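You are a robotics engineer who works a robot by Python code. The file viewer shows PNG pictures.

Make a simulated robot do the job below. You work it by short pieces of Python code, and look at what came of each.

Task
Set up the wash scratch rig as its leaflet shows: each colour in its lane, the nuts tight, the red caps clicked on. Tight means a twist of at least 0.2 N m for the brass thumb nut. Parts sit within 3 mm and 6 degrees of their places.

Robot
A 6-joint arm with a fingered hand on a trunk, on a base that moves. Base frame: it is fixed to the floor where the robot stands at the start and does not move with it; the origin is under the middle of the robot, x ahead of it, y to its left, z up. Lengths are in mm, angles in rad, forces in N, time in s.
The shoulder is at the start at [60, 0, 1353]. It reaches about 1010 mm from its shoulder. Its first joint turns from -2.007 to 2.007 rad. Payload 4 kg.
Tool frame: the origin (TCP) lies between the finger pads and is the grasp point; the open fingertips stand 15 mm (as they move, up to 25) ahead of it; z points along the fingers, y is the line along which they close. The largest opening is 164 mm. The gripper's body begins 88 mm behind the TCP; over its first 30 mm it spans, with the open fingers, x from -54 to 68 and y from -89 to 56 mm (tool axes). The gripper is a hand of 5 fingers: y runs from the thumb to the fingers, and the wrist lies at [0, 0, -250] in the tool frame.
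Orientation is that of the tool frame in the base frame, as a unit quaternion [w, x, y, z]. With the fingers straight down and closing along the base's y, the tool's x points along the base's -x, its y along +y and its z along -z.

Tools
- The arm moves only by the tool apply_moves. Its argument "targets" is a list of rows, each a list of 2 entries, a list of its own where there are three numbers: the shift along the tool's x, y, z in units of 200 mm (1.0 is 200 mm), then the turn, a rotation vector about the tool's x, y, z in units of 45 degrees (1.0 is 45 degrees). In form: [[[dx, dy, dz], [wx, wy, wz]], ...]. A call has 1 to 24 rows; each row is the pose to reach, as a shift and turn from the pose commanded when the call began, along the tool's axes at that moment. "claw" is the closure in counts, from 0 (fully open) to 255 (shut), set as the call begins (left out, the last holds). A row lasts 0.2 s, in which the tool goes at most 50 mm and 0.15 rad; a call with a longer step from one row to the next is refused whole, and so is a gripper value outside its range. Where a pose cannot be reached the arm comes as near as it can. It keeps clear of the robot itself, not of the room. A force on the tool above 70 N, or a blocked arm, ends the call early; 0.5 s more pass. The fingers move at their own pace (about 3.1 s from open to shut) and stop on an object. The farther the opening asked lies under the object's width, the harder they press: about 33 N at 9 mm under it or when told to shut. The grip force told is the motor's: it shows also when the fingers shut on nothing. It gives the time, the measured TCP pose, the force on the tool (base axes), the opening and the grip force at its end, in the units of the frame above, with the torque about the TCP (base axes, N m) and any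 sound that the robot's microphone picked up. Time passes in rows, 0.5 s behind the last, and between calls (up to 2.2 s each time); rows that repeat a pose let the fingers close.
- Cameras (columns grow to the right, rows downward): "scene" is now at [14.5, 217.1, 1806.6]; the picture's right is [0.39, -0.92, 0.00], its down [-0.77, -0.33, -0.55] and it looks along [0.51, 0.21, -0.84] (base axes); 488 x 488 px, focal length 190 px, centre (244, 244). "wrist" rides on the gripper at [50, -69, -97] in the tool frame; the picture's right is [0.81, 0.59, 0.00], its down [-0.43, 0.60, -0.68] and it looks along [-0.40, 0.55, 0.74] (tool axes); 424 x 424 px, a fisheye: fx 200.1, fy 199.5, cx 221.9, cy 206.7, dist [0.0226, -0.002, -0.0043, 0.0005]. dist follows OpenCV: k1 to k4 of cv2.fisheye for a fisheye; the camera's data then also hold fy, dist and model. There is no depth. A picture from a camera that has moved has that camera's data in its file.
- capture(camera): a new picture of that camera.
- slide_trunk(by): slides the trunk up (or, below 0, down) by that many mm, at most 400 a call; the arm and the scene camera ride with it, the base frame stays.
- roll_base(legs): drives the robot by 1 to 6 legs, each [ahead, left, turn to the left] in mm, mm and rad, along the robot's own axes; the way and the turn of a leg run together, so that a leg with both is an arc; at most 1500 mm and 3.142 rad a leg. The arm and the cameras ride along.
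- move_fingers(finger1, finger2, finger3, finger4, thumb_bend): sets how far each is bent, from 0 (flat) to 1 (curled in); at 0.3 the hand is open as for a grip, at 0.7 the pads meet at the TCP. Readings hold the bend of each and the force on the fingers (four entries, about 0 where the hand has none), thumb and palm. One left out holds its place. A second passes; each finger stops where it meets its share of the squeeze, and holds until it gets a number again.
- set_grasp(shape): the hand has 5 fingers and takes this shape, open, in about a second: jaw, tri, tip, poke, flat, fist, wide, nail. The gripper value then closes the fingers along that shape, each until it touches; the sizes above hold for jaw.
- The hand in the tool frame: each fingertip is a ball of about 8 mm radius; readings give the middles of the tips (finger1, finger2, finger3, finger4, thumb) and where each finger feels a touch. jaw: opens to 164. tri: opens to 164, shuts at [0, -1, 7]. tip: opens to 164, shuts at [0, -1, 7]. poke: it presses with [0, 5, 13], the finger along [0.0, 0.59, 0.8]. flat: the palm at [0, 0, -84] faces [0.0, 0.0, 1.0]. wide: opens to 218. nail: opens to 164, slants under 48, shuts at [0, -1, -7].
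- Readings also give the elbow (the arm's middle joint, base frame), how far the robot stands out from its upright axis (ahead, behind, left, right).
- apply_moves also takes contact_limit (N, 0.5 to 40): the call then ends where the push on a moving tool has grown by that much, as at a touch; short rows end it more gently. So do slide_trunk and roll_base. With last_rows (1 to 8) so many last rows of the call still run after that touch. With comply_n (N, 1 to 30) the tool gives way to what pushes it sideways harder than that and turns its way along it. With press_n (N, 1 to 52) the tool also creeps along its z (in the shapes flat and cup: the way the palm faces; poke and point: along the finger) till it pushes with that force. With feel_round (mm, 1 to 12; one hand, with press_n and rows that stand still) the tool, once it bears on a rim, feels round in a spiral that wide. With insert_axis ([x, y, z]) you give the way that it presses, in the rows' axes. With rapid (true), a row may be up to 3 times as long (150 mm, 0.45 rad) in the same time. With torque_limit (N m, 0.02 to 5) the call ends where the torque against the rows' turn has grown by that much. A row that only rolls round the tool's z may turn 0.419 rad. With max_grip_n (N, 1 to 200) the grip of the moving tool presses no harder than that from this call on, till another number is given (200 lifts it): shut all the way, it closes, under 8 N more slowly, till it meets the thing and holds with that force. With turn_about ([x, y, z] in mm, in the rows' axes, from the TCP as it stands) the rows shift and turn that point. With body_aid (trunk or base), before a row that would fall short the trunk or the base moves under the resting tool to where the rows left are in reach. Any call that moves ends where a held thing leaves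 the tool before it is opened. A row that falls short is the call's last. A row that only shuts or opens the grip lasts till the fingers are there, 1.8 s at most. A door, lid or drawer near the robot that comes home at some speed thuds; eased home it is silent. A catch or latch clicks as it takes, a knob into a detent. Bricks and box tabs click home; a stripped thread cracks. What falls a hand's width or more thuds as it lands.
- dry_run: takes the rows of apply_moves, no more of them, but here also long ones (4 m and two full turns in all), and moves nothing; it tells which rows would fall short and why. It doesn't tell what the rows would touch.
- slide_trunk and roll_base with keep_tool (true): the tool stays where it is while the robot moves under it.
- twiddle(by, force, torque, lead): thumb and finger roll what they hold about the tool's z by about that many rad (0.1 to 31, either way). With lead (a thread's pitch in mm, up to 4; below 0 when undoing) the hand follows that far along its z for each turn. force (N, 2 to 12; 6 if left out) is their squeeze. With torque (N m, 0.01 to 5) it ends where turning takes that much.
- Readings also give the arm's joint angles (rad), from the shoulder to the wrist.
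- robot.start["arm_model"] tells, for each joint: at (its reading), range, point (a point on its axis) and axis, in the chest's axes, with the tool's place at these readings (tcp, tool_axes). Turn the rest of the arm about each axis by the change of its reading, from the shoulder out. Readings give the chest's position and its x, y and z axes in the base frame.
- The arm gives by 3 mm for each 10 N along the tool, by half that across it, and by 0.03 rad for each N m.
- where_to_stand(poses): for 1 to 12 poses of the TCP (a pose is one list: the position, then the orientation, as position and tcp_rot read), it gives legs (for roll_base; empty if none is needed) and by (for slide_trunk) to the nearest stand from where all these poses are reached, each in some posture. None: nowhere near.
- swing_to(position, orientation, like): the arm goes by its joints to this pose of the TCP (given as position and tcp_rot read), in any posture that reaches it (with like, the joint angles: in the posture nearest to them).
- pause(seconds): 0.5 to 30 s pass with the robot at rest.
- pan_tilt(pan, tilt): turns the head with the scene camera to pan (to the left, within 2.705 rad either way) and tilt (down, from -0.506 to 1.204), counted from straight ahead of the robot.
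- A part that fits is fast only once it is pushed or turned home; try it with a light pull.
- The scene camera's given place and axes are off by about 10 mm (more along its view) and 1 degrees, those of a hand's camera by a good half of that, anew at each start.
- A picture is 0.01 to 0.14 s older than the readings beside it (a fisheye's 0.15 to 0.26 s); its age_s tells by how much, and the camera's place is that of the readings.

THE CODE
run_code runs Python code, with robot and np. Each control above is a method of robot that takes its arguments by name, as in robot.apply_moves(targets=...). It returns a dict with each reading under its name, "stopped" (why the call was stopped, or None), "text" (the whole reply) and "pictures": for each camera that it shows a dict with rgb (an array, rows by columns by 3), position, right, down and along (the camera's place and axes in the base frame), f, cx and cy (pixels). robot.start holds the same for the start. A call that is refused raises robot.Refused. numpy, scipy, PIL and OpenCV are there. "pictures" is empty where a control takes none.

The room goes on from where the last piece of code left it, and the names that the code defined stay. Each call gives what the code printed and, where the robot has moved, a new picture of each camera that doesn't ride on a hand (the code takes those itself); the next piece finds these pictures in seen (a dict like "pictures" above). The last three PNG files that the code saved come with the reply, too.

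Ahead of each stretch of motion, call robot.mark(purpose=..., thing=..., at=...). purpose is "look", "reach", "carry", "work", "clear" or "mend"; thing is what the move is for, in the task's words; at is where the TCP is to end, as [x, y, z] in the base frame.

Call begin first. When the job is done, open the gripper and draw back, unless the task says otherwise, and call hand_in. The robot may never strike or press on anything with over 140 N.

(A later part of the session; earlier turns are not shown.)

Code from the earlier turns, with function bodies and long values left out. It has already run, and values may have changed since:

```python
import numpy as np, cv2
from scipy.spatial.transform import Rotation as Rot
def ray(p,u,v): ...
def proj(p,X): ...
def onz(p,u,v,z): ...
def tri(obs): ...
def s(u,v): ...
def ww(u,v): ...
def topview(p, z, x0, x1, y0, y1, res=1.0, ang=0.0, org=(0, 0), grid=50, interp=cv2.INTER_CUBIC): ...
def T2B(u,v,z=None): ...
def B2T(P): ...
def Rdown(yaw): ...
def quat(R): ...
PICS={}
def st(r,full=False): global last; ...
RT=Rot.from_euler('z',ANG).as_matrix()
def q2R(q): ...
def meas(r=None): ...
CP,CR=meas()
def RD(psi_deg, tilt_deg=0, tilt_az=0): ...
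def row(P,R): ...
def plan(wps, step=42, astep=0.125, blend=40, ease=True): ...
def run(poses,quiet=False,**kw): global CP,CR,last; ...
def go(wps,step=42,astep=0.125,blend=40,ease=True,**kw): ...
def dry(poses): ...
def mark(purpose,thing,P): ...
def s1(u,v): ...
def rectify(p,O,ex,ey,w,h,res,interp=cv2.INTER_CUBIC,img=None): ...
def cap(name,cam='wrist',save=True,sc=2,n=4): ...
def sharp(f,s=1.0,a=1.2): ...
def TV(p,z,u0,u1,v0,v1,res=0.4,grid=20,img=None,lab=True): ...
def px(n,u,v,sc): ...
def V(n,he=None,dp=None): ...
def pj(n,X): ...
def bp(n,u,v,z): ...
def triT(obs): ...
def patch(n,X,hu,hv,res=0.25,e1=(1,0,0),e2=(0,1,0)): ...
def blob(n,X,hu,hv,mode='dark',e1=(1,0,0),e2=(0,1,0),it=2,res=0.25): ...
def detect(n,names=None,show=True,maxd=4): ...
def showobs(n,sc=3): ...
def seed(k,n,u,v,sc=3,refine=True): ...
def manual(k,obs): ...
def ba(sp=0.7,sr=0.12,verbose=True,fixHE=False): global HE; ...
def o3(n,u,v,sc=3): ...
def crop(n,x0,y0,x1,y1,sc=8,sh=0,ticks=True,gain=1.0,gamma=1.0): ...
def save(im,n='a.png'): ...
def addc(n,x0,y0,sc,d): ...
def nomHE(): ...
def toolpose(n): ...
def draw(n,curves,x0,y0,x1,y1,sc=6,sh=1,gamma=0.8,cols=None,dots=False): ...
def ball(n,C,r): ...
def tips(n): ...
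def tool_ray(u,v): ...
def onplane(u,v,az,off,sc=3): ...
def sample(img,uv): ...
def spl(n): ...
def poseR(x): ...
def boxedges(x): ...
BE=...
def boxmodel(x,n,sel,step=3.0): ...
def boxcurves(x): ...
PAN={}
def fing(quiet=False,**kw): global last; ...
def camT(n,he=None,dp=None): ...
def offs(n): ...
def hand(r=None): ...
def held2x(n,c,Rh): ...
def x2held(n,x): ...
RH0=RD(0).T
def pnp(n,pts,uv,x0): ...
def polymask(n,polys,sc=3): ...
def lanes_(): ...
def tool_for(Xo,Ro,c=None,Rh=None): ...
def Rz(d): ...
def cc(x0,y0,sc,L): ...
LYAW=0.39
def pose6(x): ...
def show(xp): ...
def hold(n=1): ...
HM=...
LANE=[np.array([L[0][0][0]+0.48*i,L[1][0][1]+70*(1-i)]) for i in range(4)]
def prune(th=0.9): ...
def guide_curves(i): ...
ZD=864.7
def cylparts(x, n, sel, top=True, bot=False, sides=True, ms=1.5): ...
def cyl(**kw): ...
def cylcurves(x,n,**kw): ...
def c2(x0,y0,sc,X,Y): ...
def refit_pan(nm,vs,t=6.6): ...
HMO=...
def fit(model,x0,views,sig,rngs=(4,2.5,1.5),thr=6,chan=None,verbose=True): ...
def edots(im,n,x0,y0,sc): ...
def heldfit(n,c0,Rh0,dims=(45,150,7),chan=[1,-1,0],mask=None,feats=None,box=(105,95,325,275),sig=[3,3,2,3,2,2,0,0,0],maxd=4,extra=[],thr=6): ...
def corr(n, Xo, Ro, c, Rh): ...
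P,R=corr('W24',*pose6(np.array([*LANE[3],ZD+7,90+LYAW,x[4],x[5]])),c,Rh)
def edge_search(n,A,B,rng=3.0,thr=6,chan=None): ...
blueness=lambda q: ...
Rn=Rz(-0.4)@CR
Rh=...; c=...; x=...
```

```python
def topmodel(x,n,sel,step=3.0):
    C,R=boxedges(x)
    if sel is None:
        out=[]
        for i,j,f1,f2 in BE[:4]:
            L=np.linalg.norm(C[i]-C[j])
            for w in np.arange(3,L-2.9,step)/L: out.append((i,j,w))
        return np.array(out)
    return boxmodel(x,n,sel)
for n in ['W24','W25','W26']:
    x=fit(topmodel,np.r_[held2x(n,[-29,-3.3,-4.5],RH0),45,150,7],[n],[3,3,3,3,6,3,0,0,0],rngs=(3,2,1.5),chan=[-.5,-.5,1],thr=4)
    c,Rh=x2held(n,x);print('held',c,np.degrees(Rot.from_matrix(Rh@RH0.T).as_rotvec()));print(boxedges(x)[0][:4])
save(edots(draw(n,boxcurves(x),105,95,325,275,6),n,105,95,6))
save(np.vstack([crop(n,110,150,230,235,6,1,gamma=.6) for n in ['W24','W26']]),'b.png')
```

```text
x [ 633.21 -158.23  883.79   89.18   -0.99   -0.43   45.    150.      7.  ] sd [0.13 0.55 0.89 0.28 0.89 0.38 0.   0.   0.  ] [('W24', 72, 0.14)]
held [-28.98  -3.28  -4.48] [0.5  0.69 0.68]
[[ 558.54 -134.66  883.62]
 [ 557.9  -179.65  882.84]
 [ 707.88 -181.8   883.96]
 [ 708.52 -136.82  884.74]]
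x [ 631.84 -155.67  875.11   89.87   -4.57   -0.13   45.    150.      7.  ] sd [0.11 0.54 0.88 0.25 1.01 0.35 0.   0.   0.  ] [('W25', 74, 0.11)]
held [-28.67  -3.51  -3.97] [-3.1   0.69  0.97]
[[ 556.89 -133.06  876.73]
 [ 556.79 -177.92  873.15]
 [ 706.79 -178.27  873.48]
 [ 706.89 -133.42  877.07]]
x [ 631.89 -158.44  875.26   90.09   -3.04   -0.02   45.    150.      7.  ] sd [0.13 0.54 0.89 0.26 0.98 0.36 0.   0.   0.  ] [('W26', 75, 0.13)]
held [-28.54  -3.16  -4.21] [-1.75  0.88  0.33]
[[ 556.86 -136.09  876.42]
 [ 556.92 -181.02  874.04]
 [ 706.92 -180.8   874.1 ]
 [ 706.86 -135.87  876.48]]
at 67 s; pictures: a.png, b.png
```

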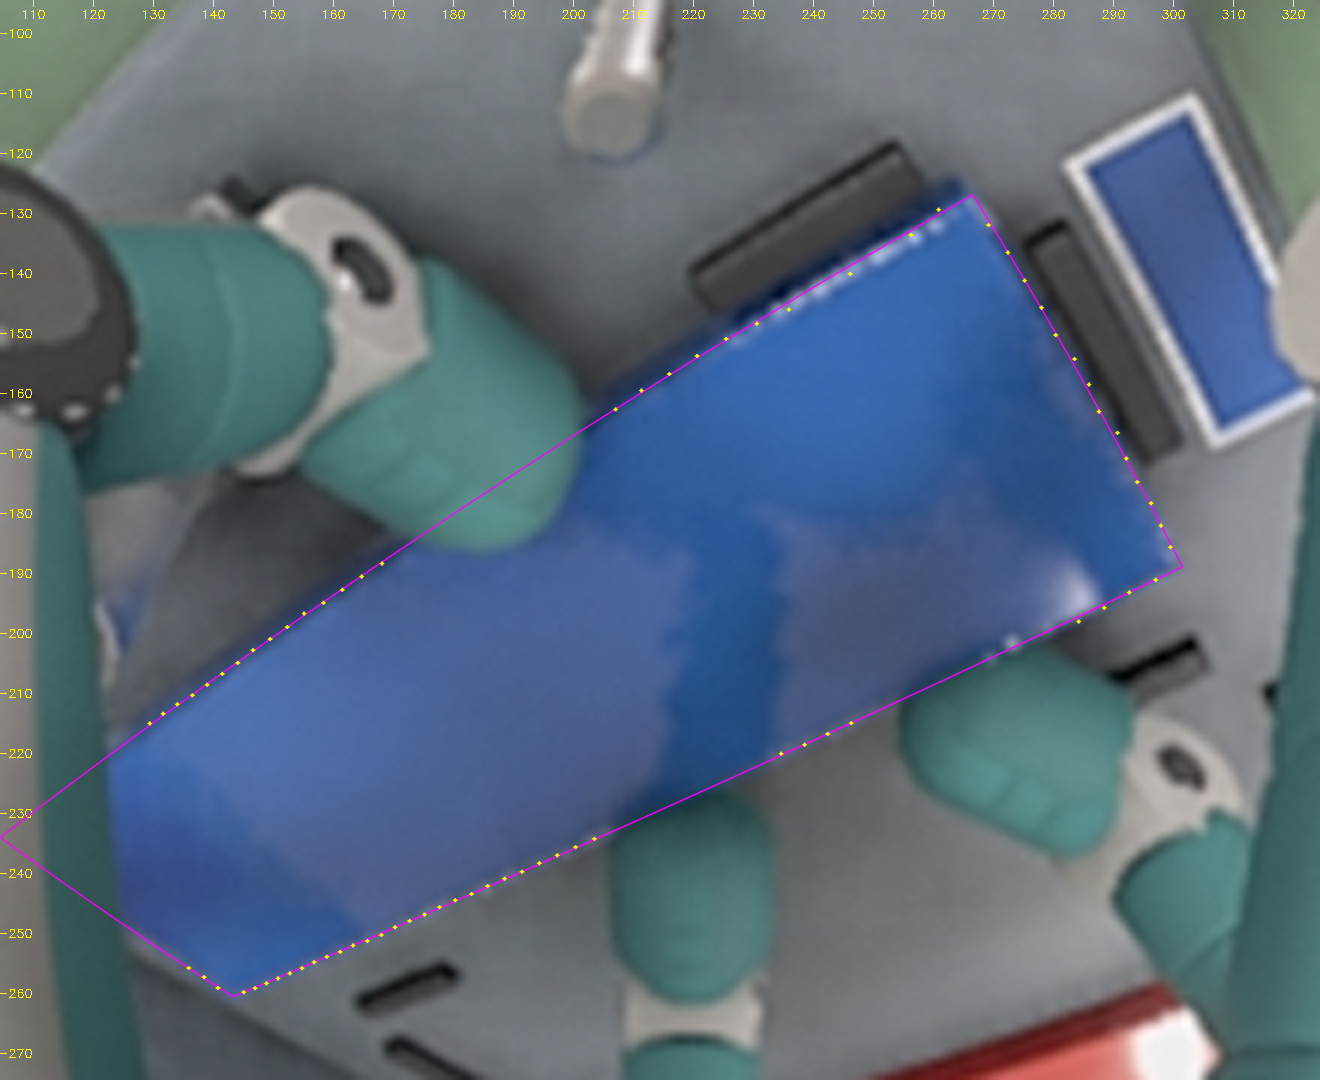

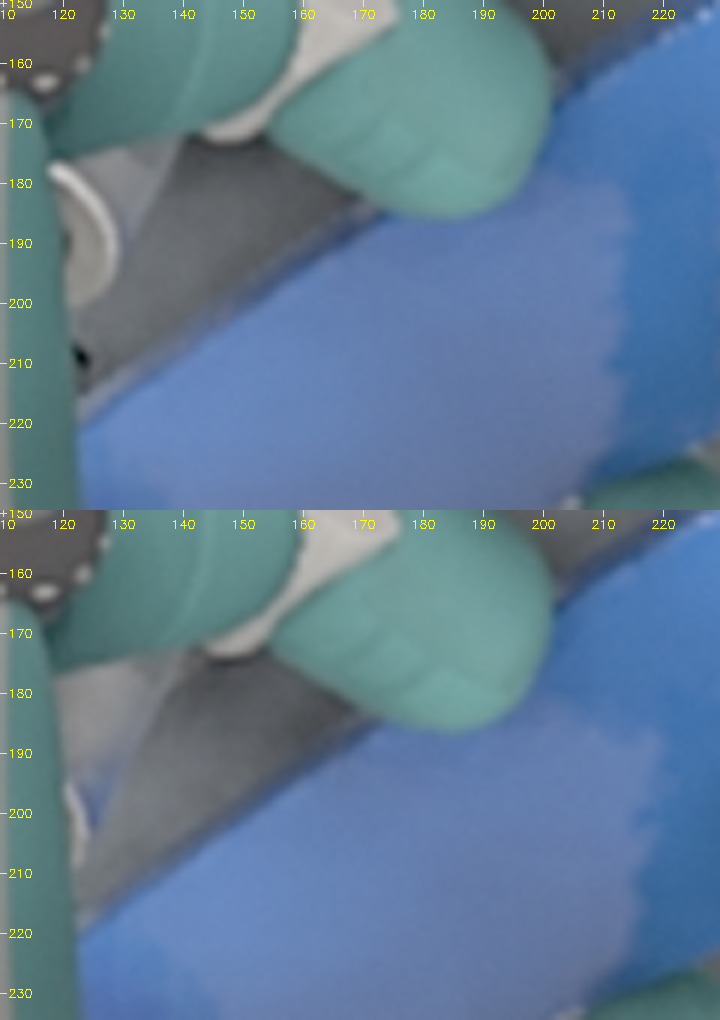

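```python
run([(CP+[0,v,0],CR) for v in (0.4,0.8,1.1,1.2,1.2,1.2,1.2,1.2,1.2,1.2)],press_n=3);hand()
p=cap('W27',sc=3,save=False)
def topfit(n,c0,Rh0,chan,mask=HM,feats=None,extra=[],box=(105,95,325,275),thr=4):
    polymask(n,mask)
    if feats: print(detect(n,feats,maxd=4));ba(sp=0.7,sr=0.1,verbose=False);prune() and ba(sp=0.7,sr=0.1,verbose=False)
    x=fit(topmodel,np.r_[held2x(n,c0,Rh0),45,150,6.5],[n],[3,3,3,3,6,3,0,0,0],rngs=(3,2,1.5),chan=chan,thr=thr)
    c,Rh=x2held(n,x);print('held',c,np.degrees(Rot.from_matrix(Rh@RH0.T).as_rotvec()),'offs',*offs(n));print(boxedges(x)[0][:4])
    b=boxcurves(x);save(edots(draw(n,b+extra,*box,6,cols=[(255,0,255)]*4+[(0,255,255)]*len(extra)),n,box[0],box[1],6));return x,c,Rh
x,c,Rh=topfit('W27',[-29,-3.3,-4.5],RH0,[-.5,-.5,1],feats=['g211','e21','st2','lab3','g010','e01'],extra=guide_curves(3))
```

```text
t 69.6 stop None pos [ 603.55 -153.34  870.1 ] err [0. 0. 0.] rerr(deg) [-0.12  0.05  0.17] F [-0.24 -0.79  2.5 ] Tq [-0.07 -0.02  0.  ] w 82.9 gf 12.8
   ['mean force: [0.85, -0.92, 2.62]', 'touch: [-, [19.2, 20.5, -0.7], [-19.5, 18.9, 0.2], -, [-0.1, -26.3, -1.8]]']
tips [[96.8, -31.1, 2.4], [18.1, 25.7, -5.8], [-19.0, 26.1, -6.7], [-110.4, -36.7, -9.4], [0.2, -30.6, -7.9]] bend [0.19, 0.62, 0.62, 0.05, 0.52] ff [0.1, 5.5, 6.7, 0.0, 13.5, 0.0]
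['g010', 'g211', 'e21', 'st2', 'lab3']
HE [2.   2.23 3.43] [-0.66 -0.19 -0.16] sd [0.38 1.56 1.41] [0.05 0.07 0.07] cost 137.4990690197374 guide z 866.797895875162
x [ 631.76 -157.99  875.17   89.85   -2.63    0.11   45.    150.      6.5 ] sd [0.12 0.53 0.87 0.24 0.96 0.34 0.   0.   0.  ] [('W27', 74, 0.13)]
held [-28.56  -3.35  -4.36] [-1.34  0.94  0.51] offs [-0.31 -1.36  0.37] [-0.14  0.04  0.2 ]
[[ 556.82 -135.32  876.35]
 [ 556.7  -180.28  874.28]
 [ 706.7  -180.67  873.99]
 [ 706.82 -135.71  876.06]]
at 70 s; pictures: scene, a.png
```

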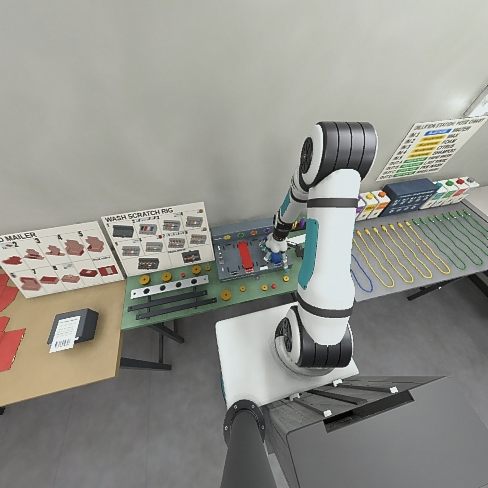

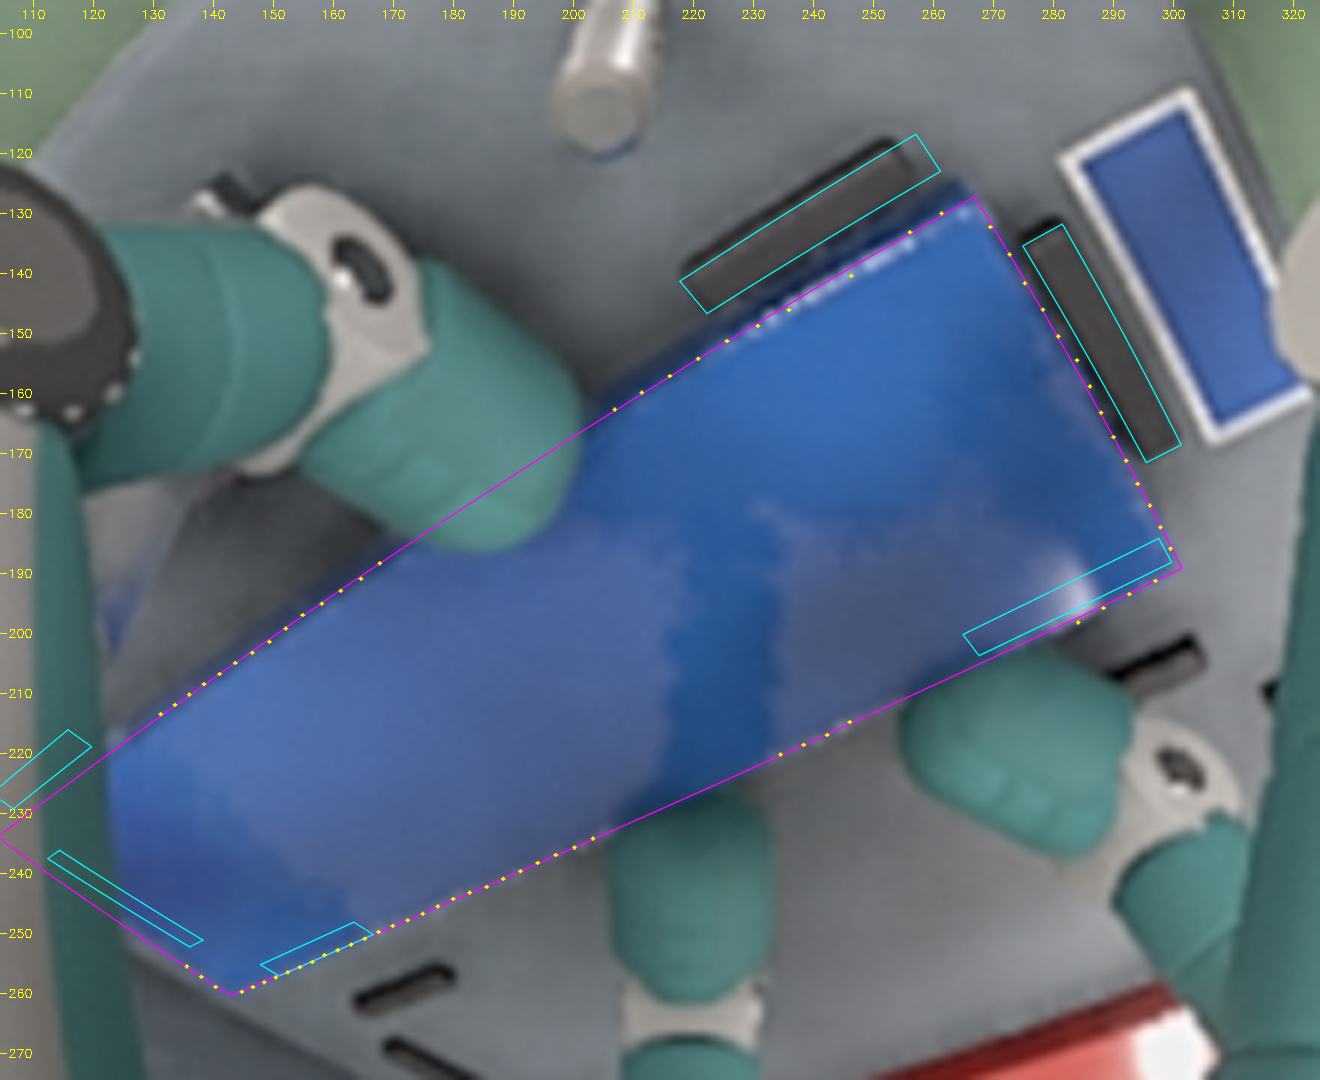

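```python
Rn=Rz(0.4)@CR
run([(CP+[0,v,0],Rn) for v in (0.4,0.8,1.0,1.0,1.0,1.0,1.0,1.0,1.0,1.0)],press_n=2.5);hand()
p=cap('W28',sc=3,save=False)
x,c,Rh=topfit('W28',[-29,-3.3,-4.5],RH0,[-.5,-.5,1],feats=['g211','e21','st2','lab3','g010','e01'],extra=guide_curves(3))
```

```text
t 71.8 stop None pos [ 603.33 -152.74  870.3 ] err [0. 0. 0.] rerr(deg) [-0.    0.02 -0.09] F [ 0.23 -1.77  2.4 ] Tq [-0.08  0.    0.03] w 82.9 gf 12.0
   ['mean force: [1.42, -1.81, 2.17]', 'touch: [-, [19.0, 19.4, -1.4], [-19.0, 18.8, -0.1], -, [-2.1, -26.3, -0.4]]']
tips [[96.8, -31.1, 2.4], [18.1, 25.7, -5.8], [-19.0, 26.1, -6.7], [-110.4, -36.7, -9.4], [0.6, -30.9, -8.5]] bend [0.19, 0.62, 0.63, 0.05, 0.52] ff [0.1, 4.2, 6.5, 0.1, 13.8, 0.0]
['g010', 'g211', 'e21', 'st2', 'lab3']
HE [2.   2.21 3.46] [-0.65 -0.2  -0.16] sd [0.38 1.55 1.41] [0.05 0.07 0.07] cost 138.18189536394024 guide z 866.7701945057449
x [ 631.53 -157.41  875.1    90.02   -3.2     0.08   45.    150.      6.5 ] sd [0.12 0.53 0.88 0.24 0.98 0.35 0.   0.   0.  ] [('W28', 75, 0.13)]
held [-28.54  -3.42  -4.08] [-1.85  0.92  0.43] offs [-0.3  -1.36  0.38] [-0.08  0.03 -0.11]
[[ 556.52 -134.98  876.46]
 [ 556.54 -179.91  873.95]
 [ 706.54 -179.84  873.75]
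 [ 706.52 -134.91  876.26]]
at 72 s; pictures: scene, a.png
```

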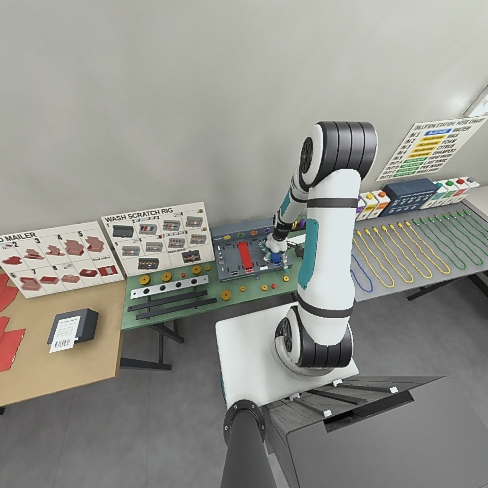

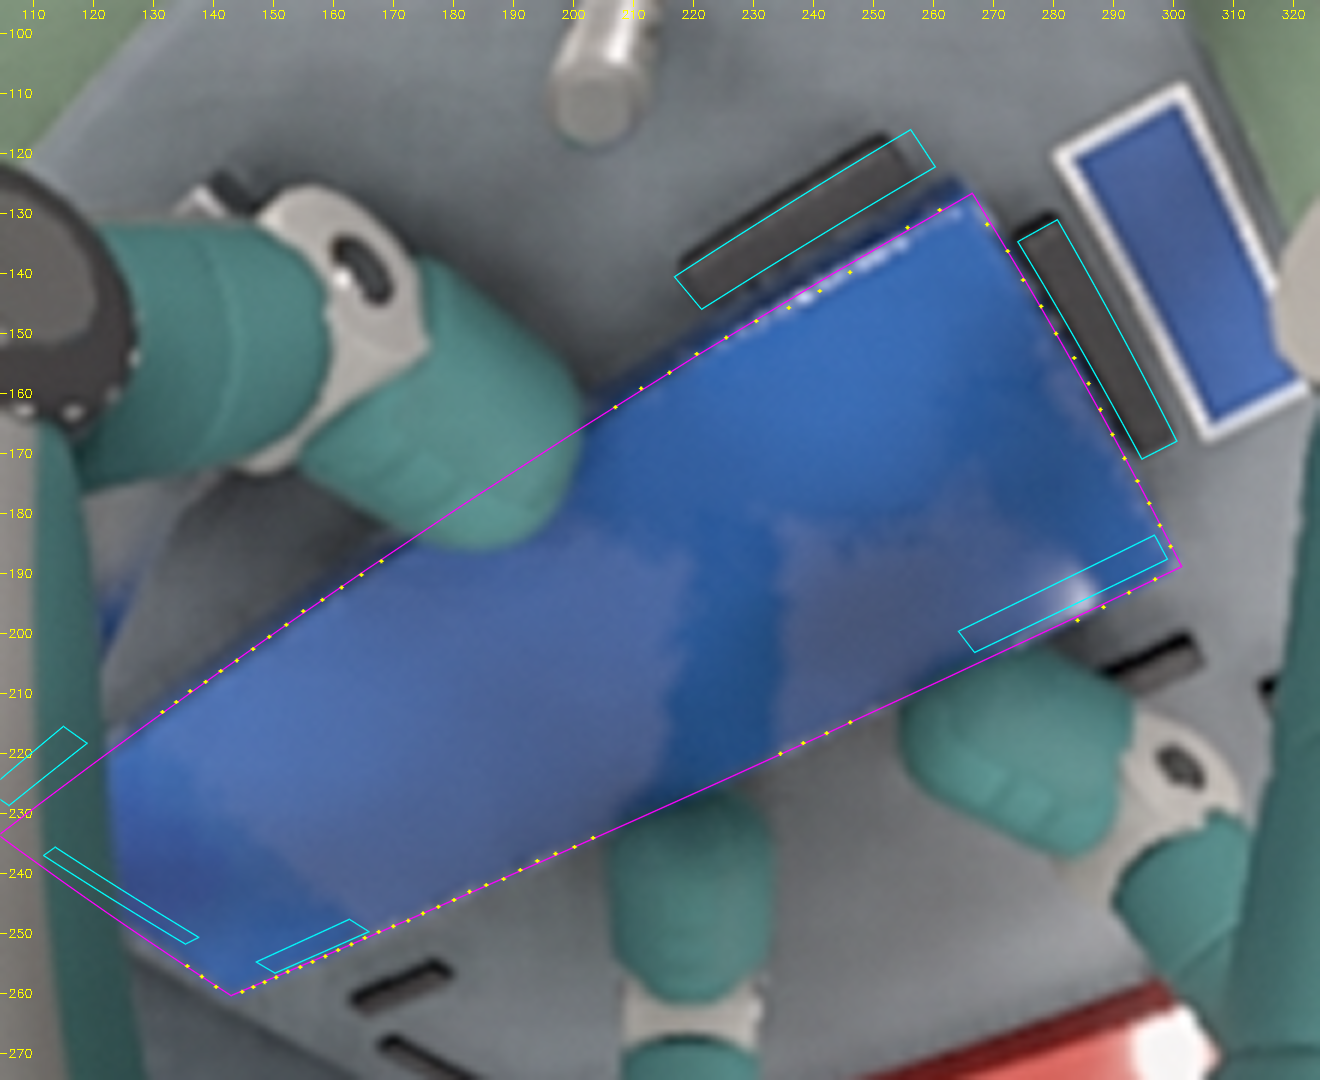

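```python
mark('clear','blue panel',CP+[0,0,75])
run([(CP+[0,-0.4,z],CR) for z in (1,3,6,12,25,42,55)],claw=170);hand()
p=cap('W29',sc=3)
x,c,Rh=topfit('W29',RT.T@RT@(toolpose('W29')[1].T@(np.r_[LANE[3],872.5]-toolpose('W29')[0])),toolpose('W29')[1].T@Rz(90.4),[-.5,-.5,1],mask=HMO,feats=['g211','g210','g201','g200','e21','st2','lab3','g010','e01'],extra=guide_curves(3),box=(105,65,325,245))
```

```text
t 73.7 stop None pos [ 602.74 -154.14  923.7 ] err [-0.59 -0.99 -1.6 ] rerr(deg) [-0.09  0.15  0.24] F [-0.05 -0.09  0.3 ] Tq [0. 0. 0.] w 54.4 gf 0.1
tips [[111.2, -36.2, -8.9], [20.8, 29.2, -4.4], [-21.1, 27.7, -3.8], [-113.0, -36.5, -10.7], [-0.1, -35.3, -2.8]] bend [0.0, 0.6, 0.6, 0.0, 0.5] ff [0.0, 0.0, 0.1, 0.0, 0.0, 0.0]
['g010', 'e01', 'g200', 'g201', 'g211', 'e21', 'st2', 'lab3']
HE [2.03 2.36 3.38] [-0.65 -0.19 -0.18] sd [0.38 1.55 1.41] [0.05 0.07 0.07] cost 143.02613274969593 guide z 866.9218330522899
x [ 631.53 -156.93  873.82   90.23   -0.01    0.14   45.    150.      6.5 ] sd [0.14 0.26 0.62 0.22 0.67 0.44 0.   0.   0.  ] [('W29', 103, 0.11)]
held [-28.02  -4.97  50.89] [1.28 0.92 0.6 ] offs [-0.57 -0.38 -0.88] [-0.14  0.1   0.29]
[[ 556.44 -134.74  874.01]
 [ 556.62 -179.74  874.  ]
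 [ 706.62 -179.12  873.63]
 [ 706.44 -134.12  873.64]]
at 74 s; pictures: scene, W29.png, a.png
```

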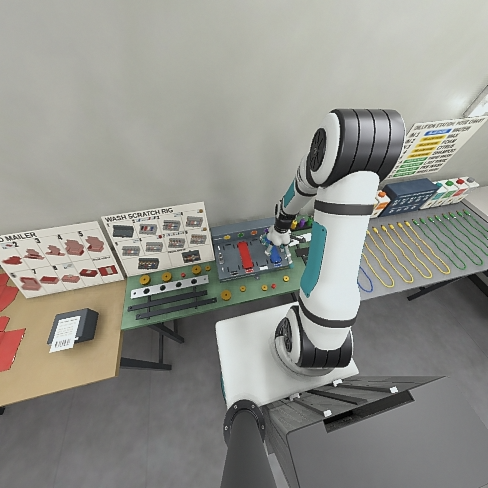

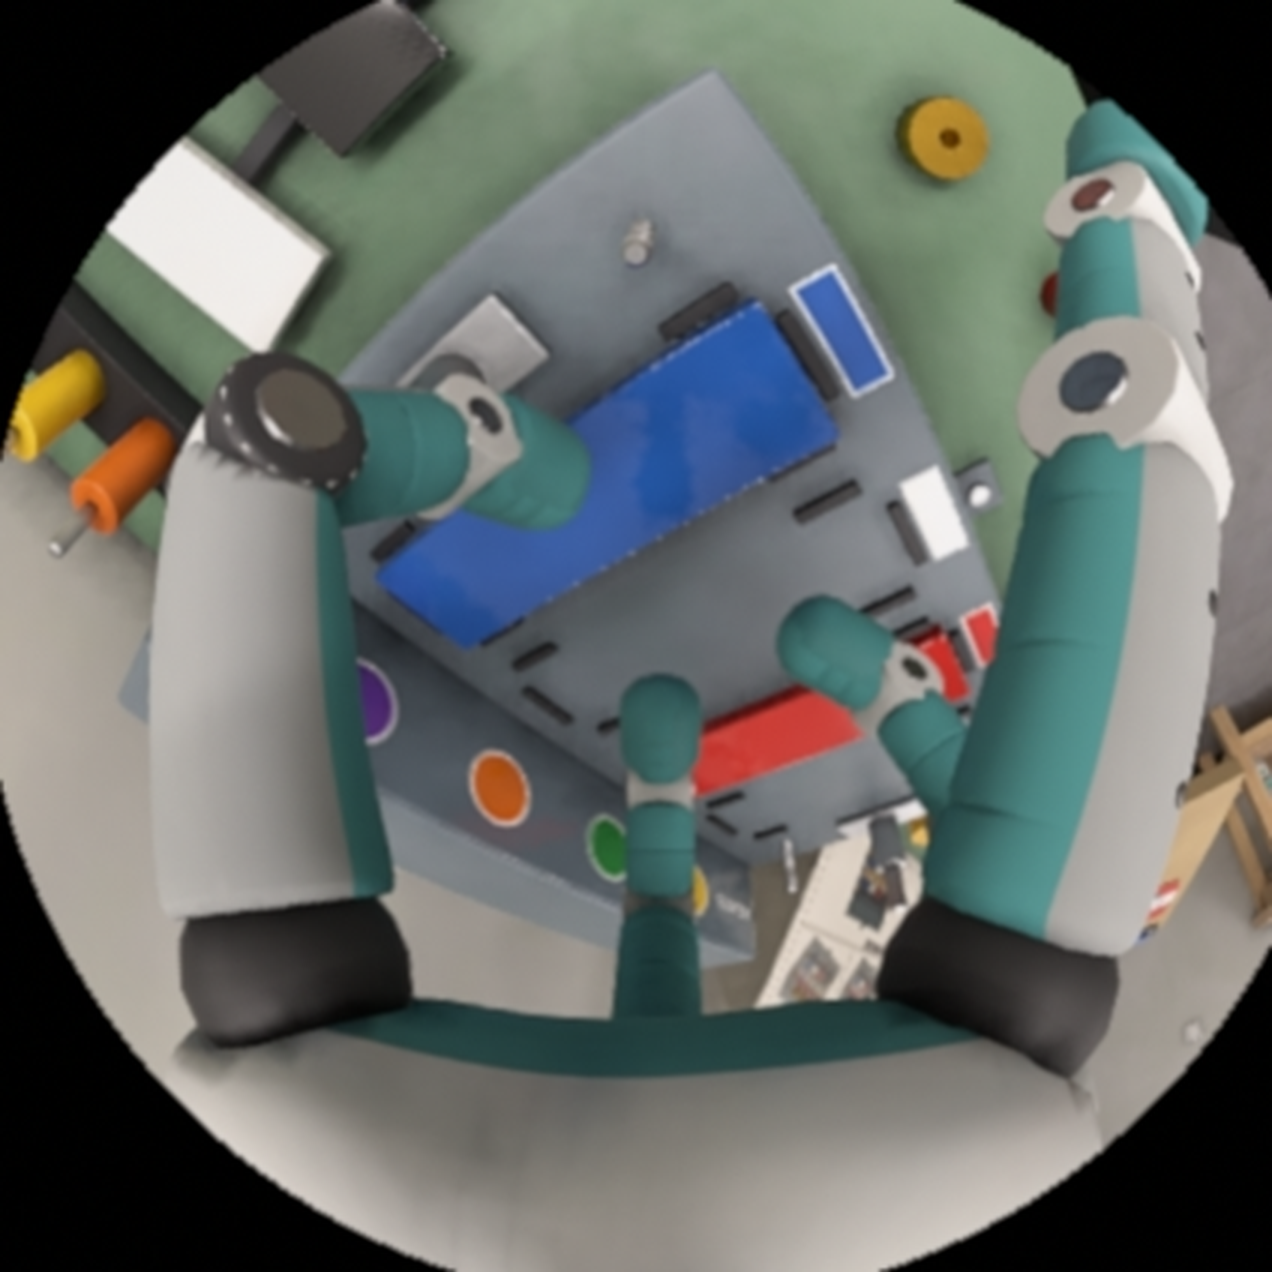

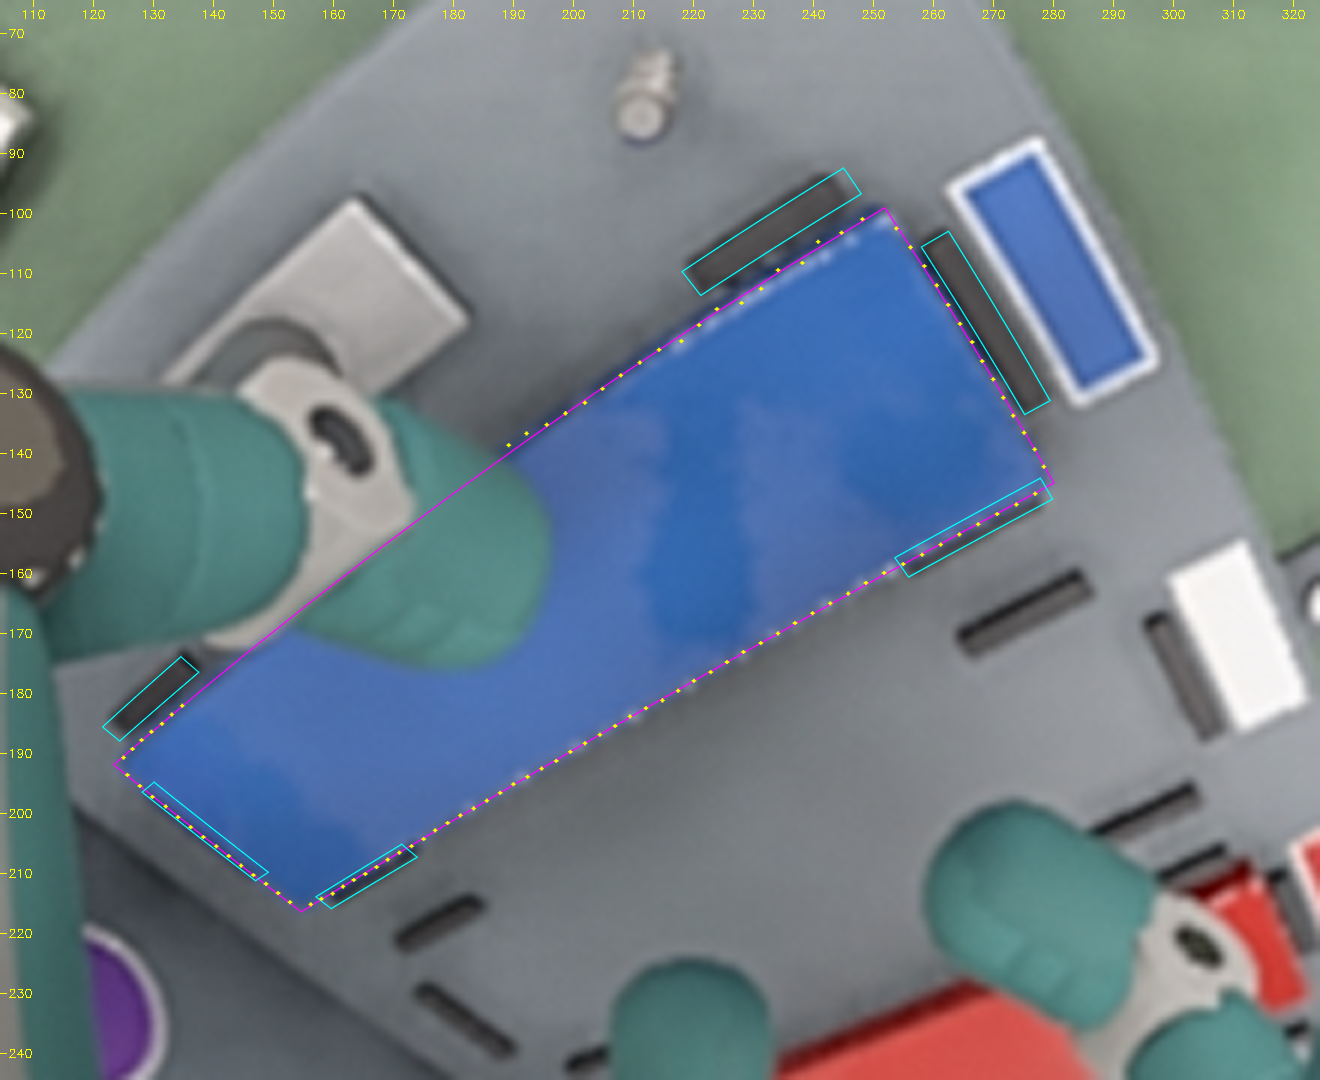

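```python
print('grey corner',triT([o3('W5',190,335),o3('W6',105,452),o3('W8',122,436)]))
print('blue plug',triT([o3('W5',540,768),o3('W6',547,854),o3('W21',505,846)]))
print('green corner',triT([o3('W21',128,490),o3('W22',92,535)]))
ZD=865.5
x=PAN['black'].copy();x[2]=838;x[4:]=[0,0,45,150,8];x=fit(boxmodel,x,['W21','W6','W5','W29'],[3,3,2,2,0,0,0,0,0],rngs=(2.5,1.5));PAN['black']=x
x=PAN['white'].copy();x[2]=838;x[4:]=[0,0,45,150,8];x=fit(boxmodel,x,['W21','W6','W5','W29','W24'],[3,3,2,2,0,0,0,0,0],rngs=(2.5,1.5));PAN['white']=x
```

```text
grey corner (array([ 317.26, -474.32,  799.6 ]), [2.5, 2.1, 1.9])
blue plug (array([ 674.1 , -541.68,  804.42]), [0.4, 1.2, 0.8])
green corner (array([ 426.99, -458.12,  822.03]), [0.4, 0.4])
x [ 604.43 -356.87  837.04    0.43    0.      0.     45.    150.      8.  ] sd [0.18 0.17 0.16 0.13 0.   0.   0.   0.   0.  ] [('W21', 84, 0.44), ('W6', 94, 0.25), ('W5', 83, 0.22), ('W29', 25, 0.91)]
x [ 682.62 -336.31  838.19    5.66    0.      0.     45.    150.      8.  ] sd [0.23 0.25 0.16 0.16 0.   0.   0.   0.   0.  ] [('W21', 79, 0.26), ('W6', 100, 0.13), ('W5', 97, 0.24), ('W29', 51, 0.24), ('W24', 43, 0.6)]
at 74 s; pictures: none, as the robot has not moved
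```

```python
x=PAN['black'].copy();x[0]=605;x[2]=838
Rg=poseR(x)@RD(0);Q=x[:3]+poseR(x)@[0,-26,0];Pg=Q-Rg@[0,-3.0,-7];print(Pg)
OFF=np.array([-0.3,-0.3,0])
mark('reach','black panel',Pg)
go([((600,-170,952),RD(84)),((604,-365,950),RD(10)),(Pg-OFF+[0,0,65],Rg),(Pg-OFF+[0,0,22],Rg)],step=42,astep=0.14,blend=30,claw=174);hand()
p=cap('W30',sc=3);polymask('W30',HMO)
x=fit(boxmodel,x,['W30'],[3,3,1,2,0,0,0,0,0],rngs=(3,2,1.5))
c,Rh=x2held('W30',x);print(c,np.degrees(Rot.from_matrix(Rh@RH0.T).as_rotvec()),offs('W30'))
save(edots(draw('W30',boxcurves(x),105,45,375,275,5,gamma=0.6),'W30',105,45,5))
```

```text
[ 608.2  -382.85  831.  ]
t 77.1 stop None pos [ 610.54 -383.    850.3 ] err [ 2.05 -0.45 -2.7 ] rerr(deg) [ 0.2   0.11 -0.01] F [ 0.   -0.58  0.3 ] Tq [-0.01  0.02  0.  ] w 51.4 gf 0.0
tips [[109.1, -35.2, -6.9], [19.9, 28.7, -5.4], [-19.2, 27.0, -4.7], [-113.6, -37.0, -10.7], [0.3, -34.2, -5.4]] bend [0.06, 0.61, 0.61, 0.0, 0.51] ff [0.1, 0.1, 0.1, 0.0, 0.1, 0.0]
x [ 604.78 -357.77  836.     -0.44    0.      0.     45.    150.      8.  ] sd [0.12 0.14 0.18 0.15 0.   0.   0.   0.   0.  ] [('W30', 92, 0.32)]
[25.96 -5.34 14.72] [-0.13 -0.2   0.85] (array([ 1.84, -1.19, -2.38]), array([ 0.2 ,  0.13, -0.03]))
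at 77 s; pictures: scene, W30.png, a.png
```

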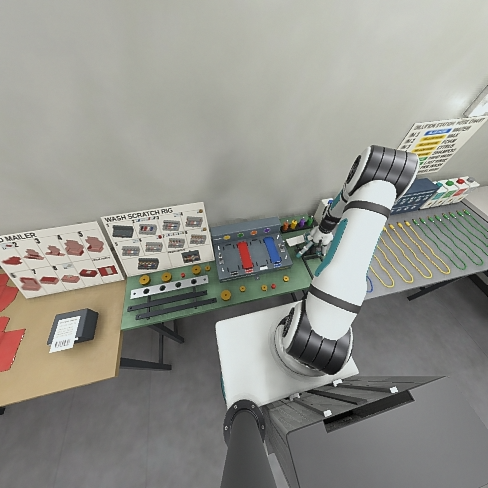

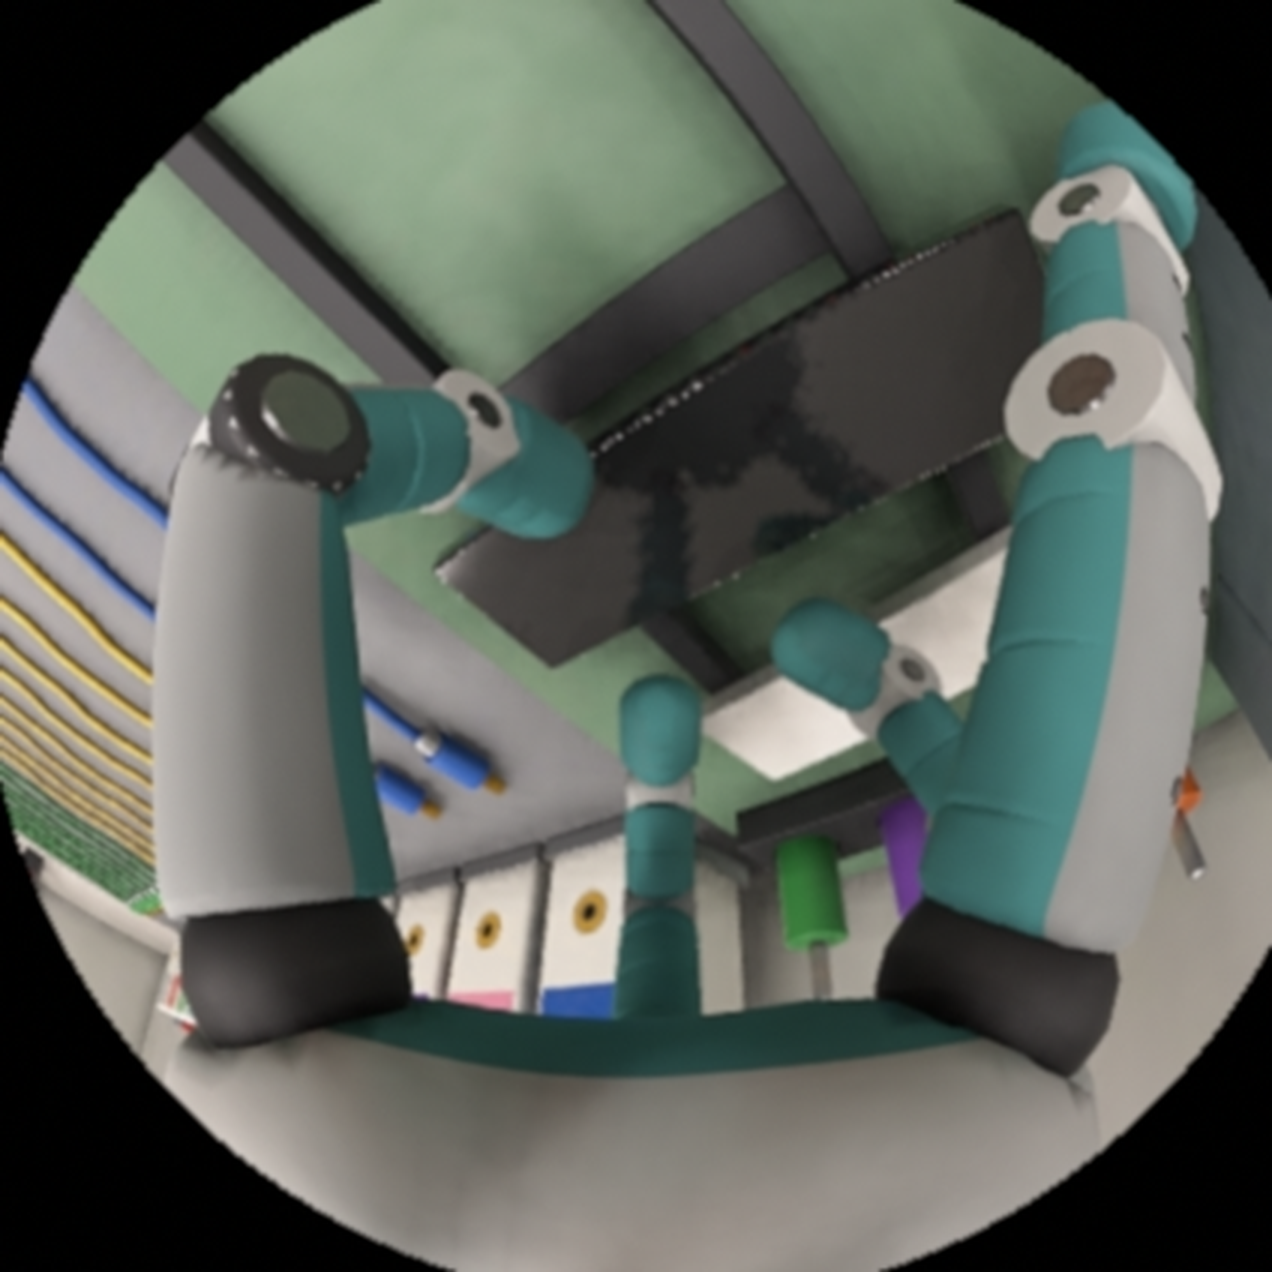

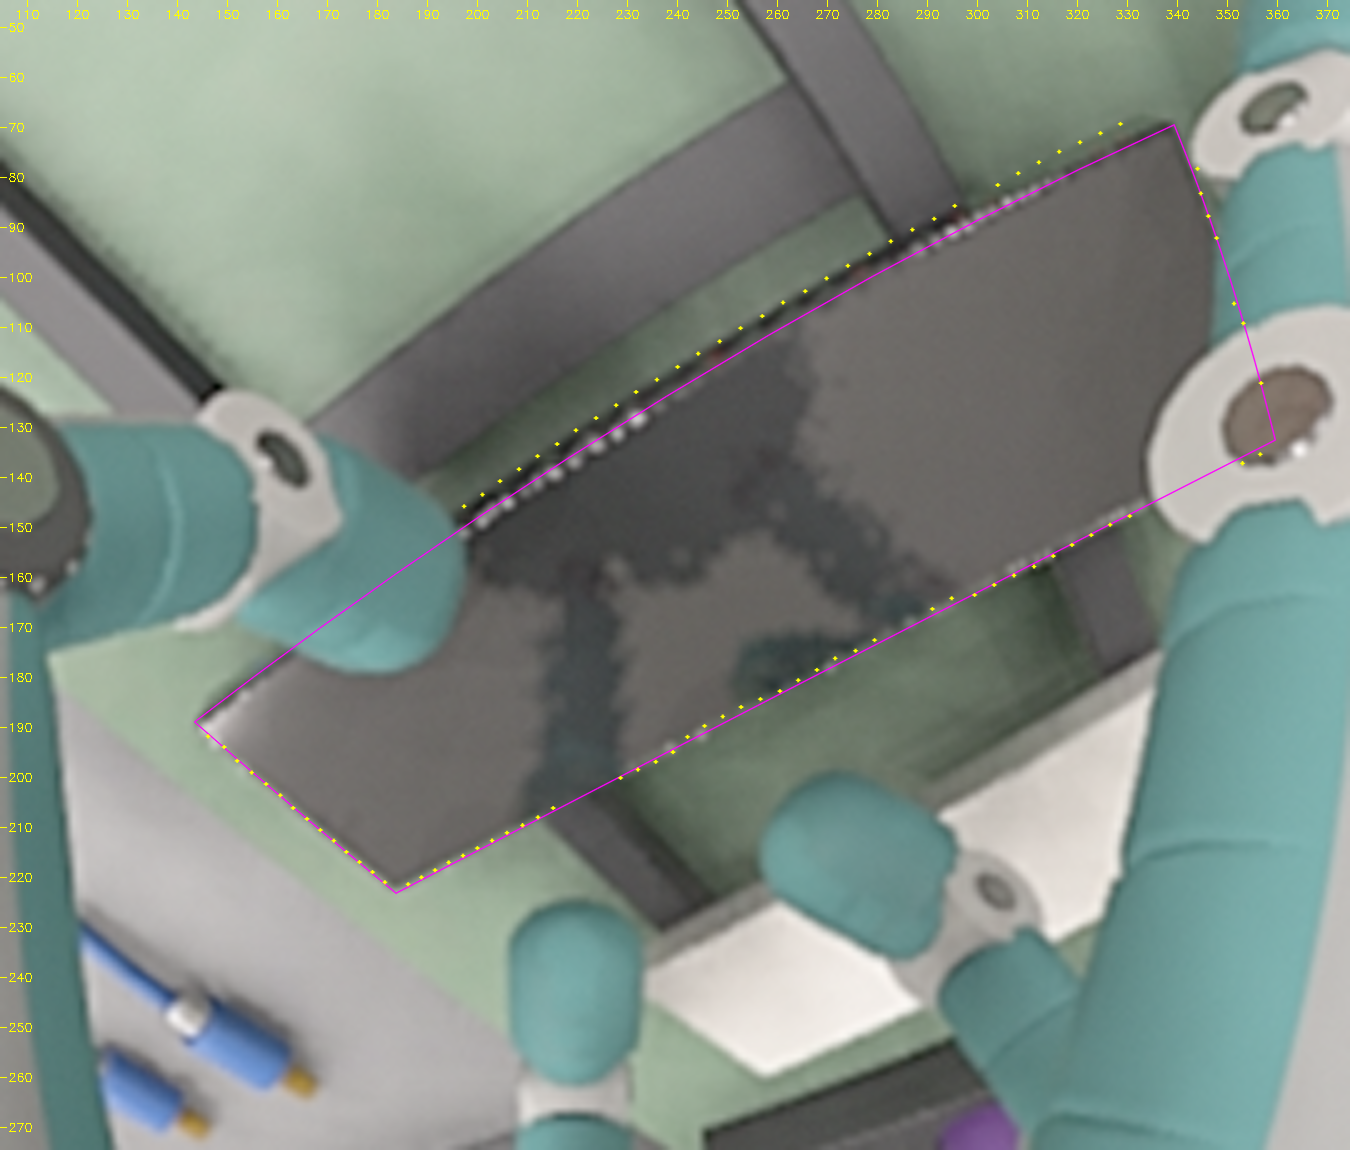

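```python
d=CR@[0,-2.0,0];Rn=Rz(-0.7)@CR
go([(CP+d+[0,0,-7],Rn),(CP+d+[0,0,-18.5],Rn)],step=6,blend=2,contact_limit=5,ease=False);hand()
run([(CP+[0,0,-z],CR) for z in (0.5,2,3.5,5,6.5)],claw=180,contact_limit=5);hand()
p=cap('W31',sc=3)
```

```text
t 78.3 stop None pos [ 607.77 -382.98  832.8 ] err [ 1.27 -0.42 -1.7 ] rerr(deg) [0.2  0.11 0.12] F [-0.16  0.33  2.2 ] Tq [ 0.03 -0.03  0.06] w 51.5 gf 0.0
   ['touch: [-, -, [-16.9, 23.0, 2.6], -, -]']
tips [[109.1, -35.2, -6.9], [19.9, 28.7, -5.4], [-20.0, 26.3, -6.2], [-113.6, -37.0, -10.7], [0.3, -34.2, -5.4]] bend [0.06, 0.61, 0.61, 0.0, 0.51] ff [0.0, 0.0, 1.4, 0.0, 0.2, 0.1]
t 79.9 stop stopped in row 5: the force on the tool changed by as much as was asked; the commanded pose now lies on the row's line, as far along as the tool got pos [ 606.84 -382.19  830.5 ] err [0. 0. 0.] rerr(deg) [0.2  0.11 0.12] F [0.69 0.18 2.1 ] Tq [-0.   -0.02  0.  ] w 48.6 gf 2.3
   ['touch: [-, [18.8, 19.4, -7.0], [-17.7, 20.2, -3.5], -, [-0.4, -26.8, -6.3]]', "stopped in row 5: the force on the tool changed by as much as was asked; the commanded pose now lies on the row's line, as far along as the tool got"]
tips [[104.5, -34.0, -2.6], [17.7, 26.5, -7.5], [-18.9, 26.0, -7.6], [-102.2, -32.0, -1.4], [0.2, -31.8, -6.2]] bend [0.13, 0.62, 0.63, 0.16, 0.52] ff [0.2, 1.3, 2.7, 0.0, 2.2, 0.0]
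at 80 s; pictures: scene, W31.png
```

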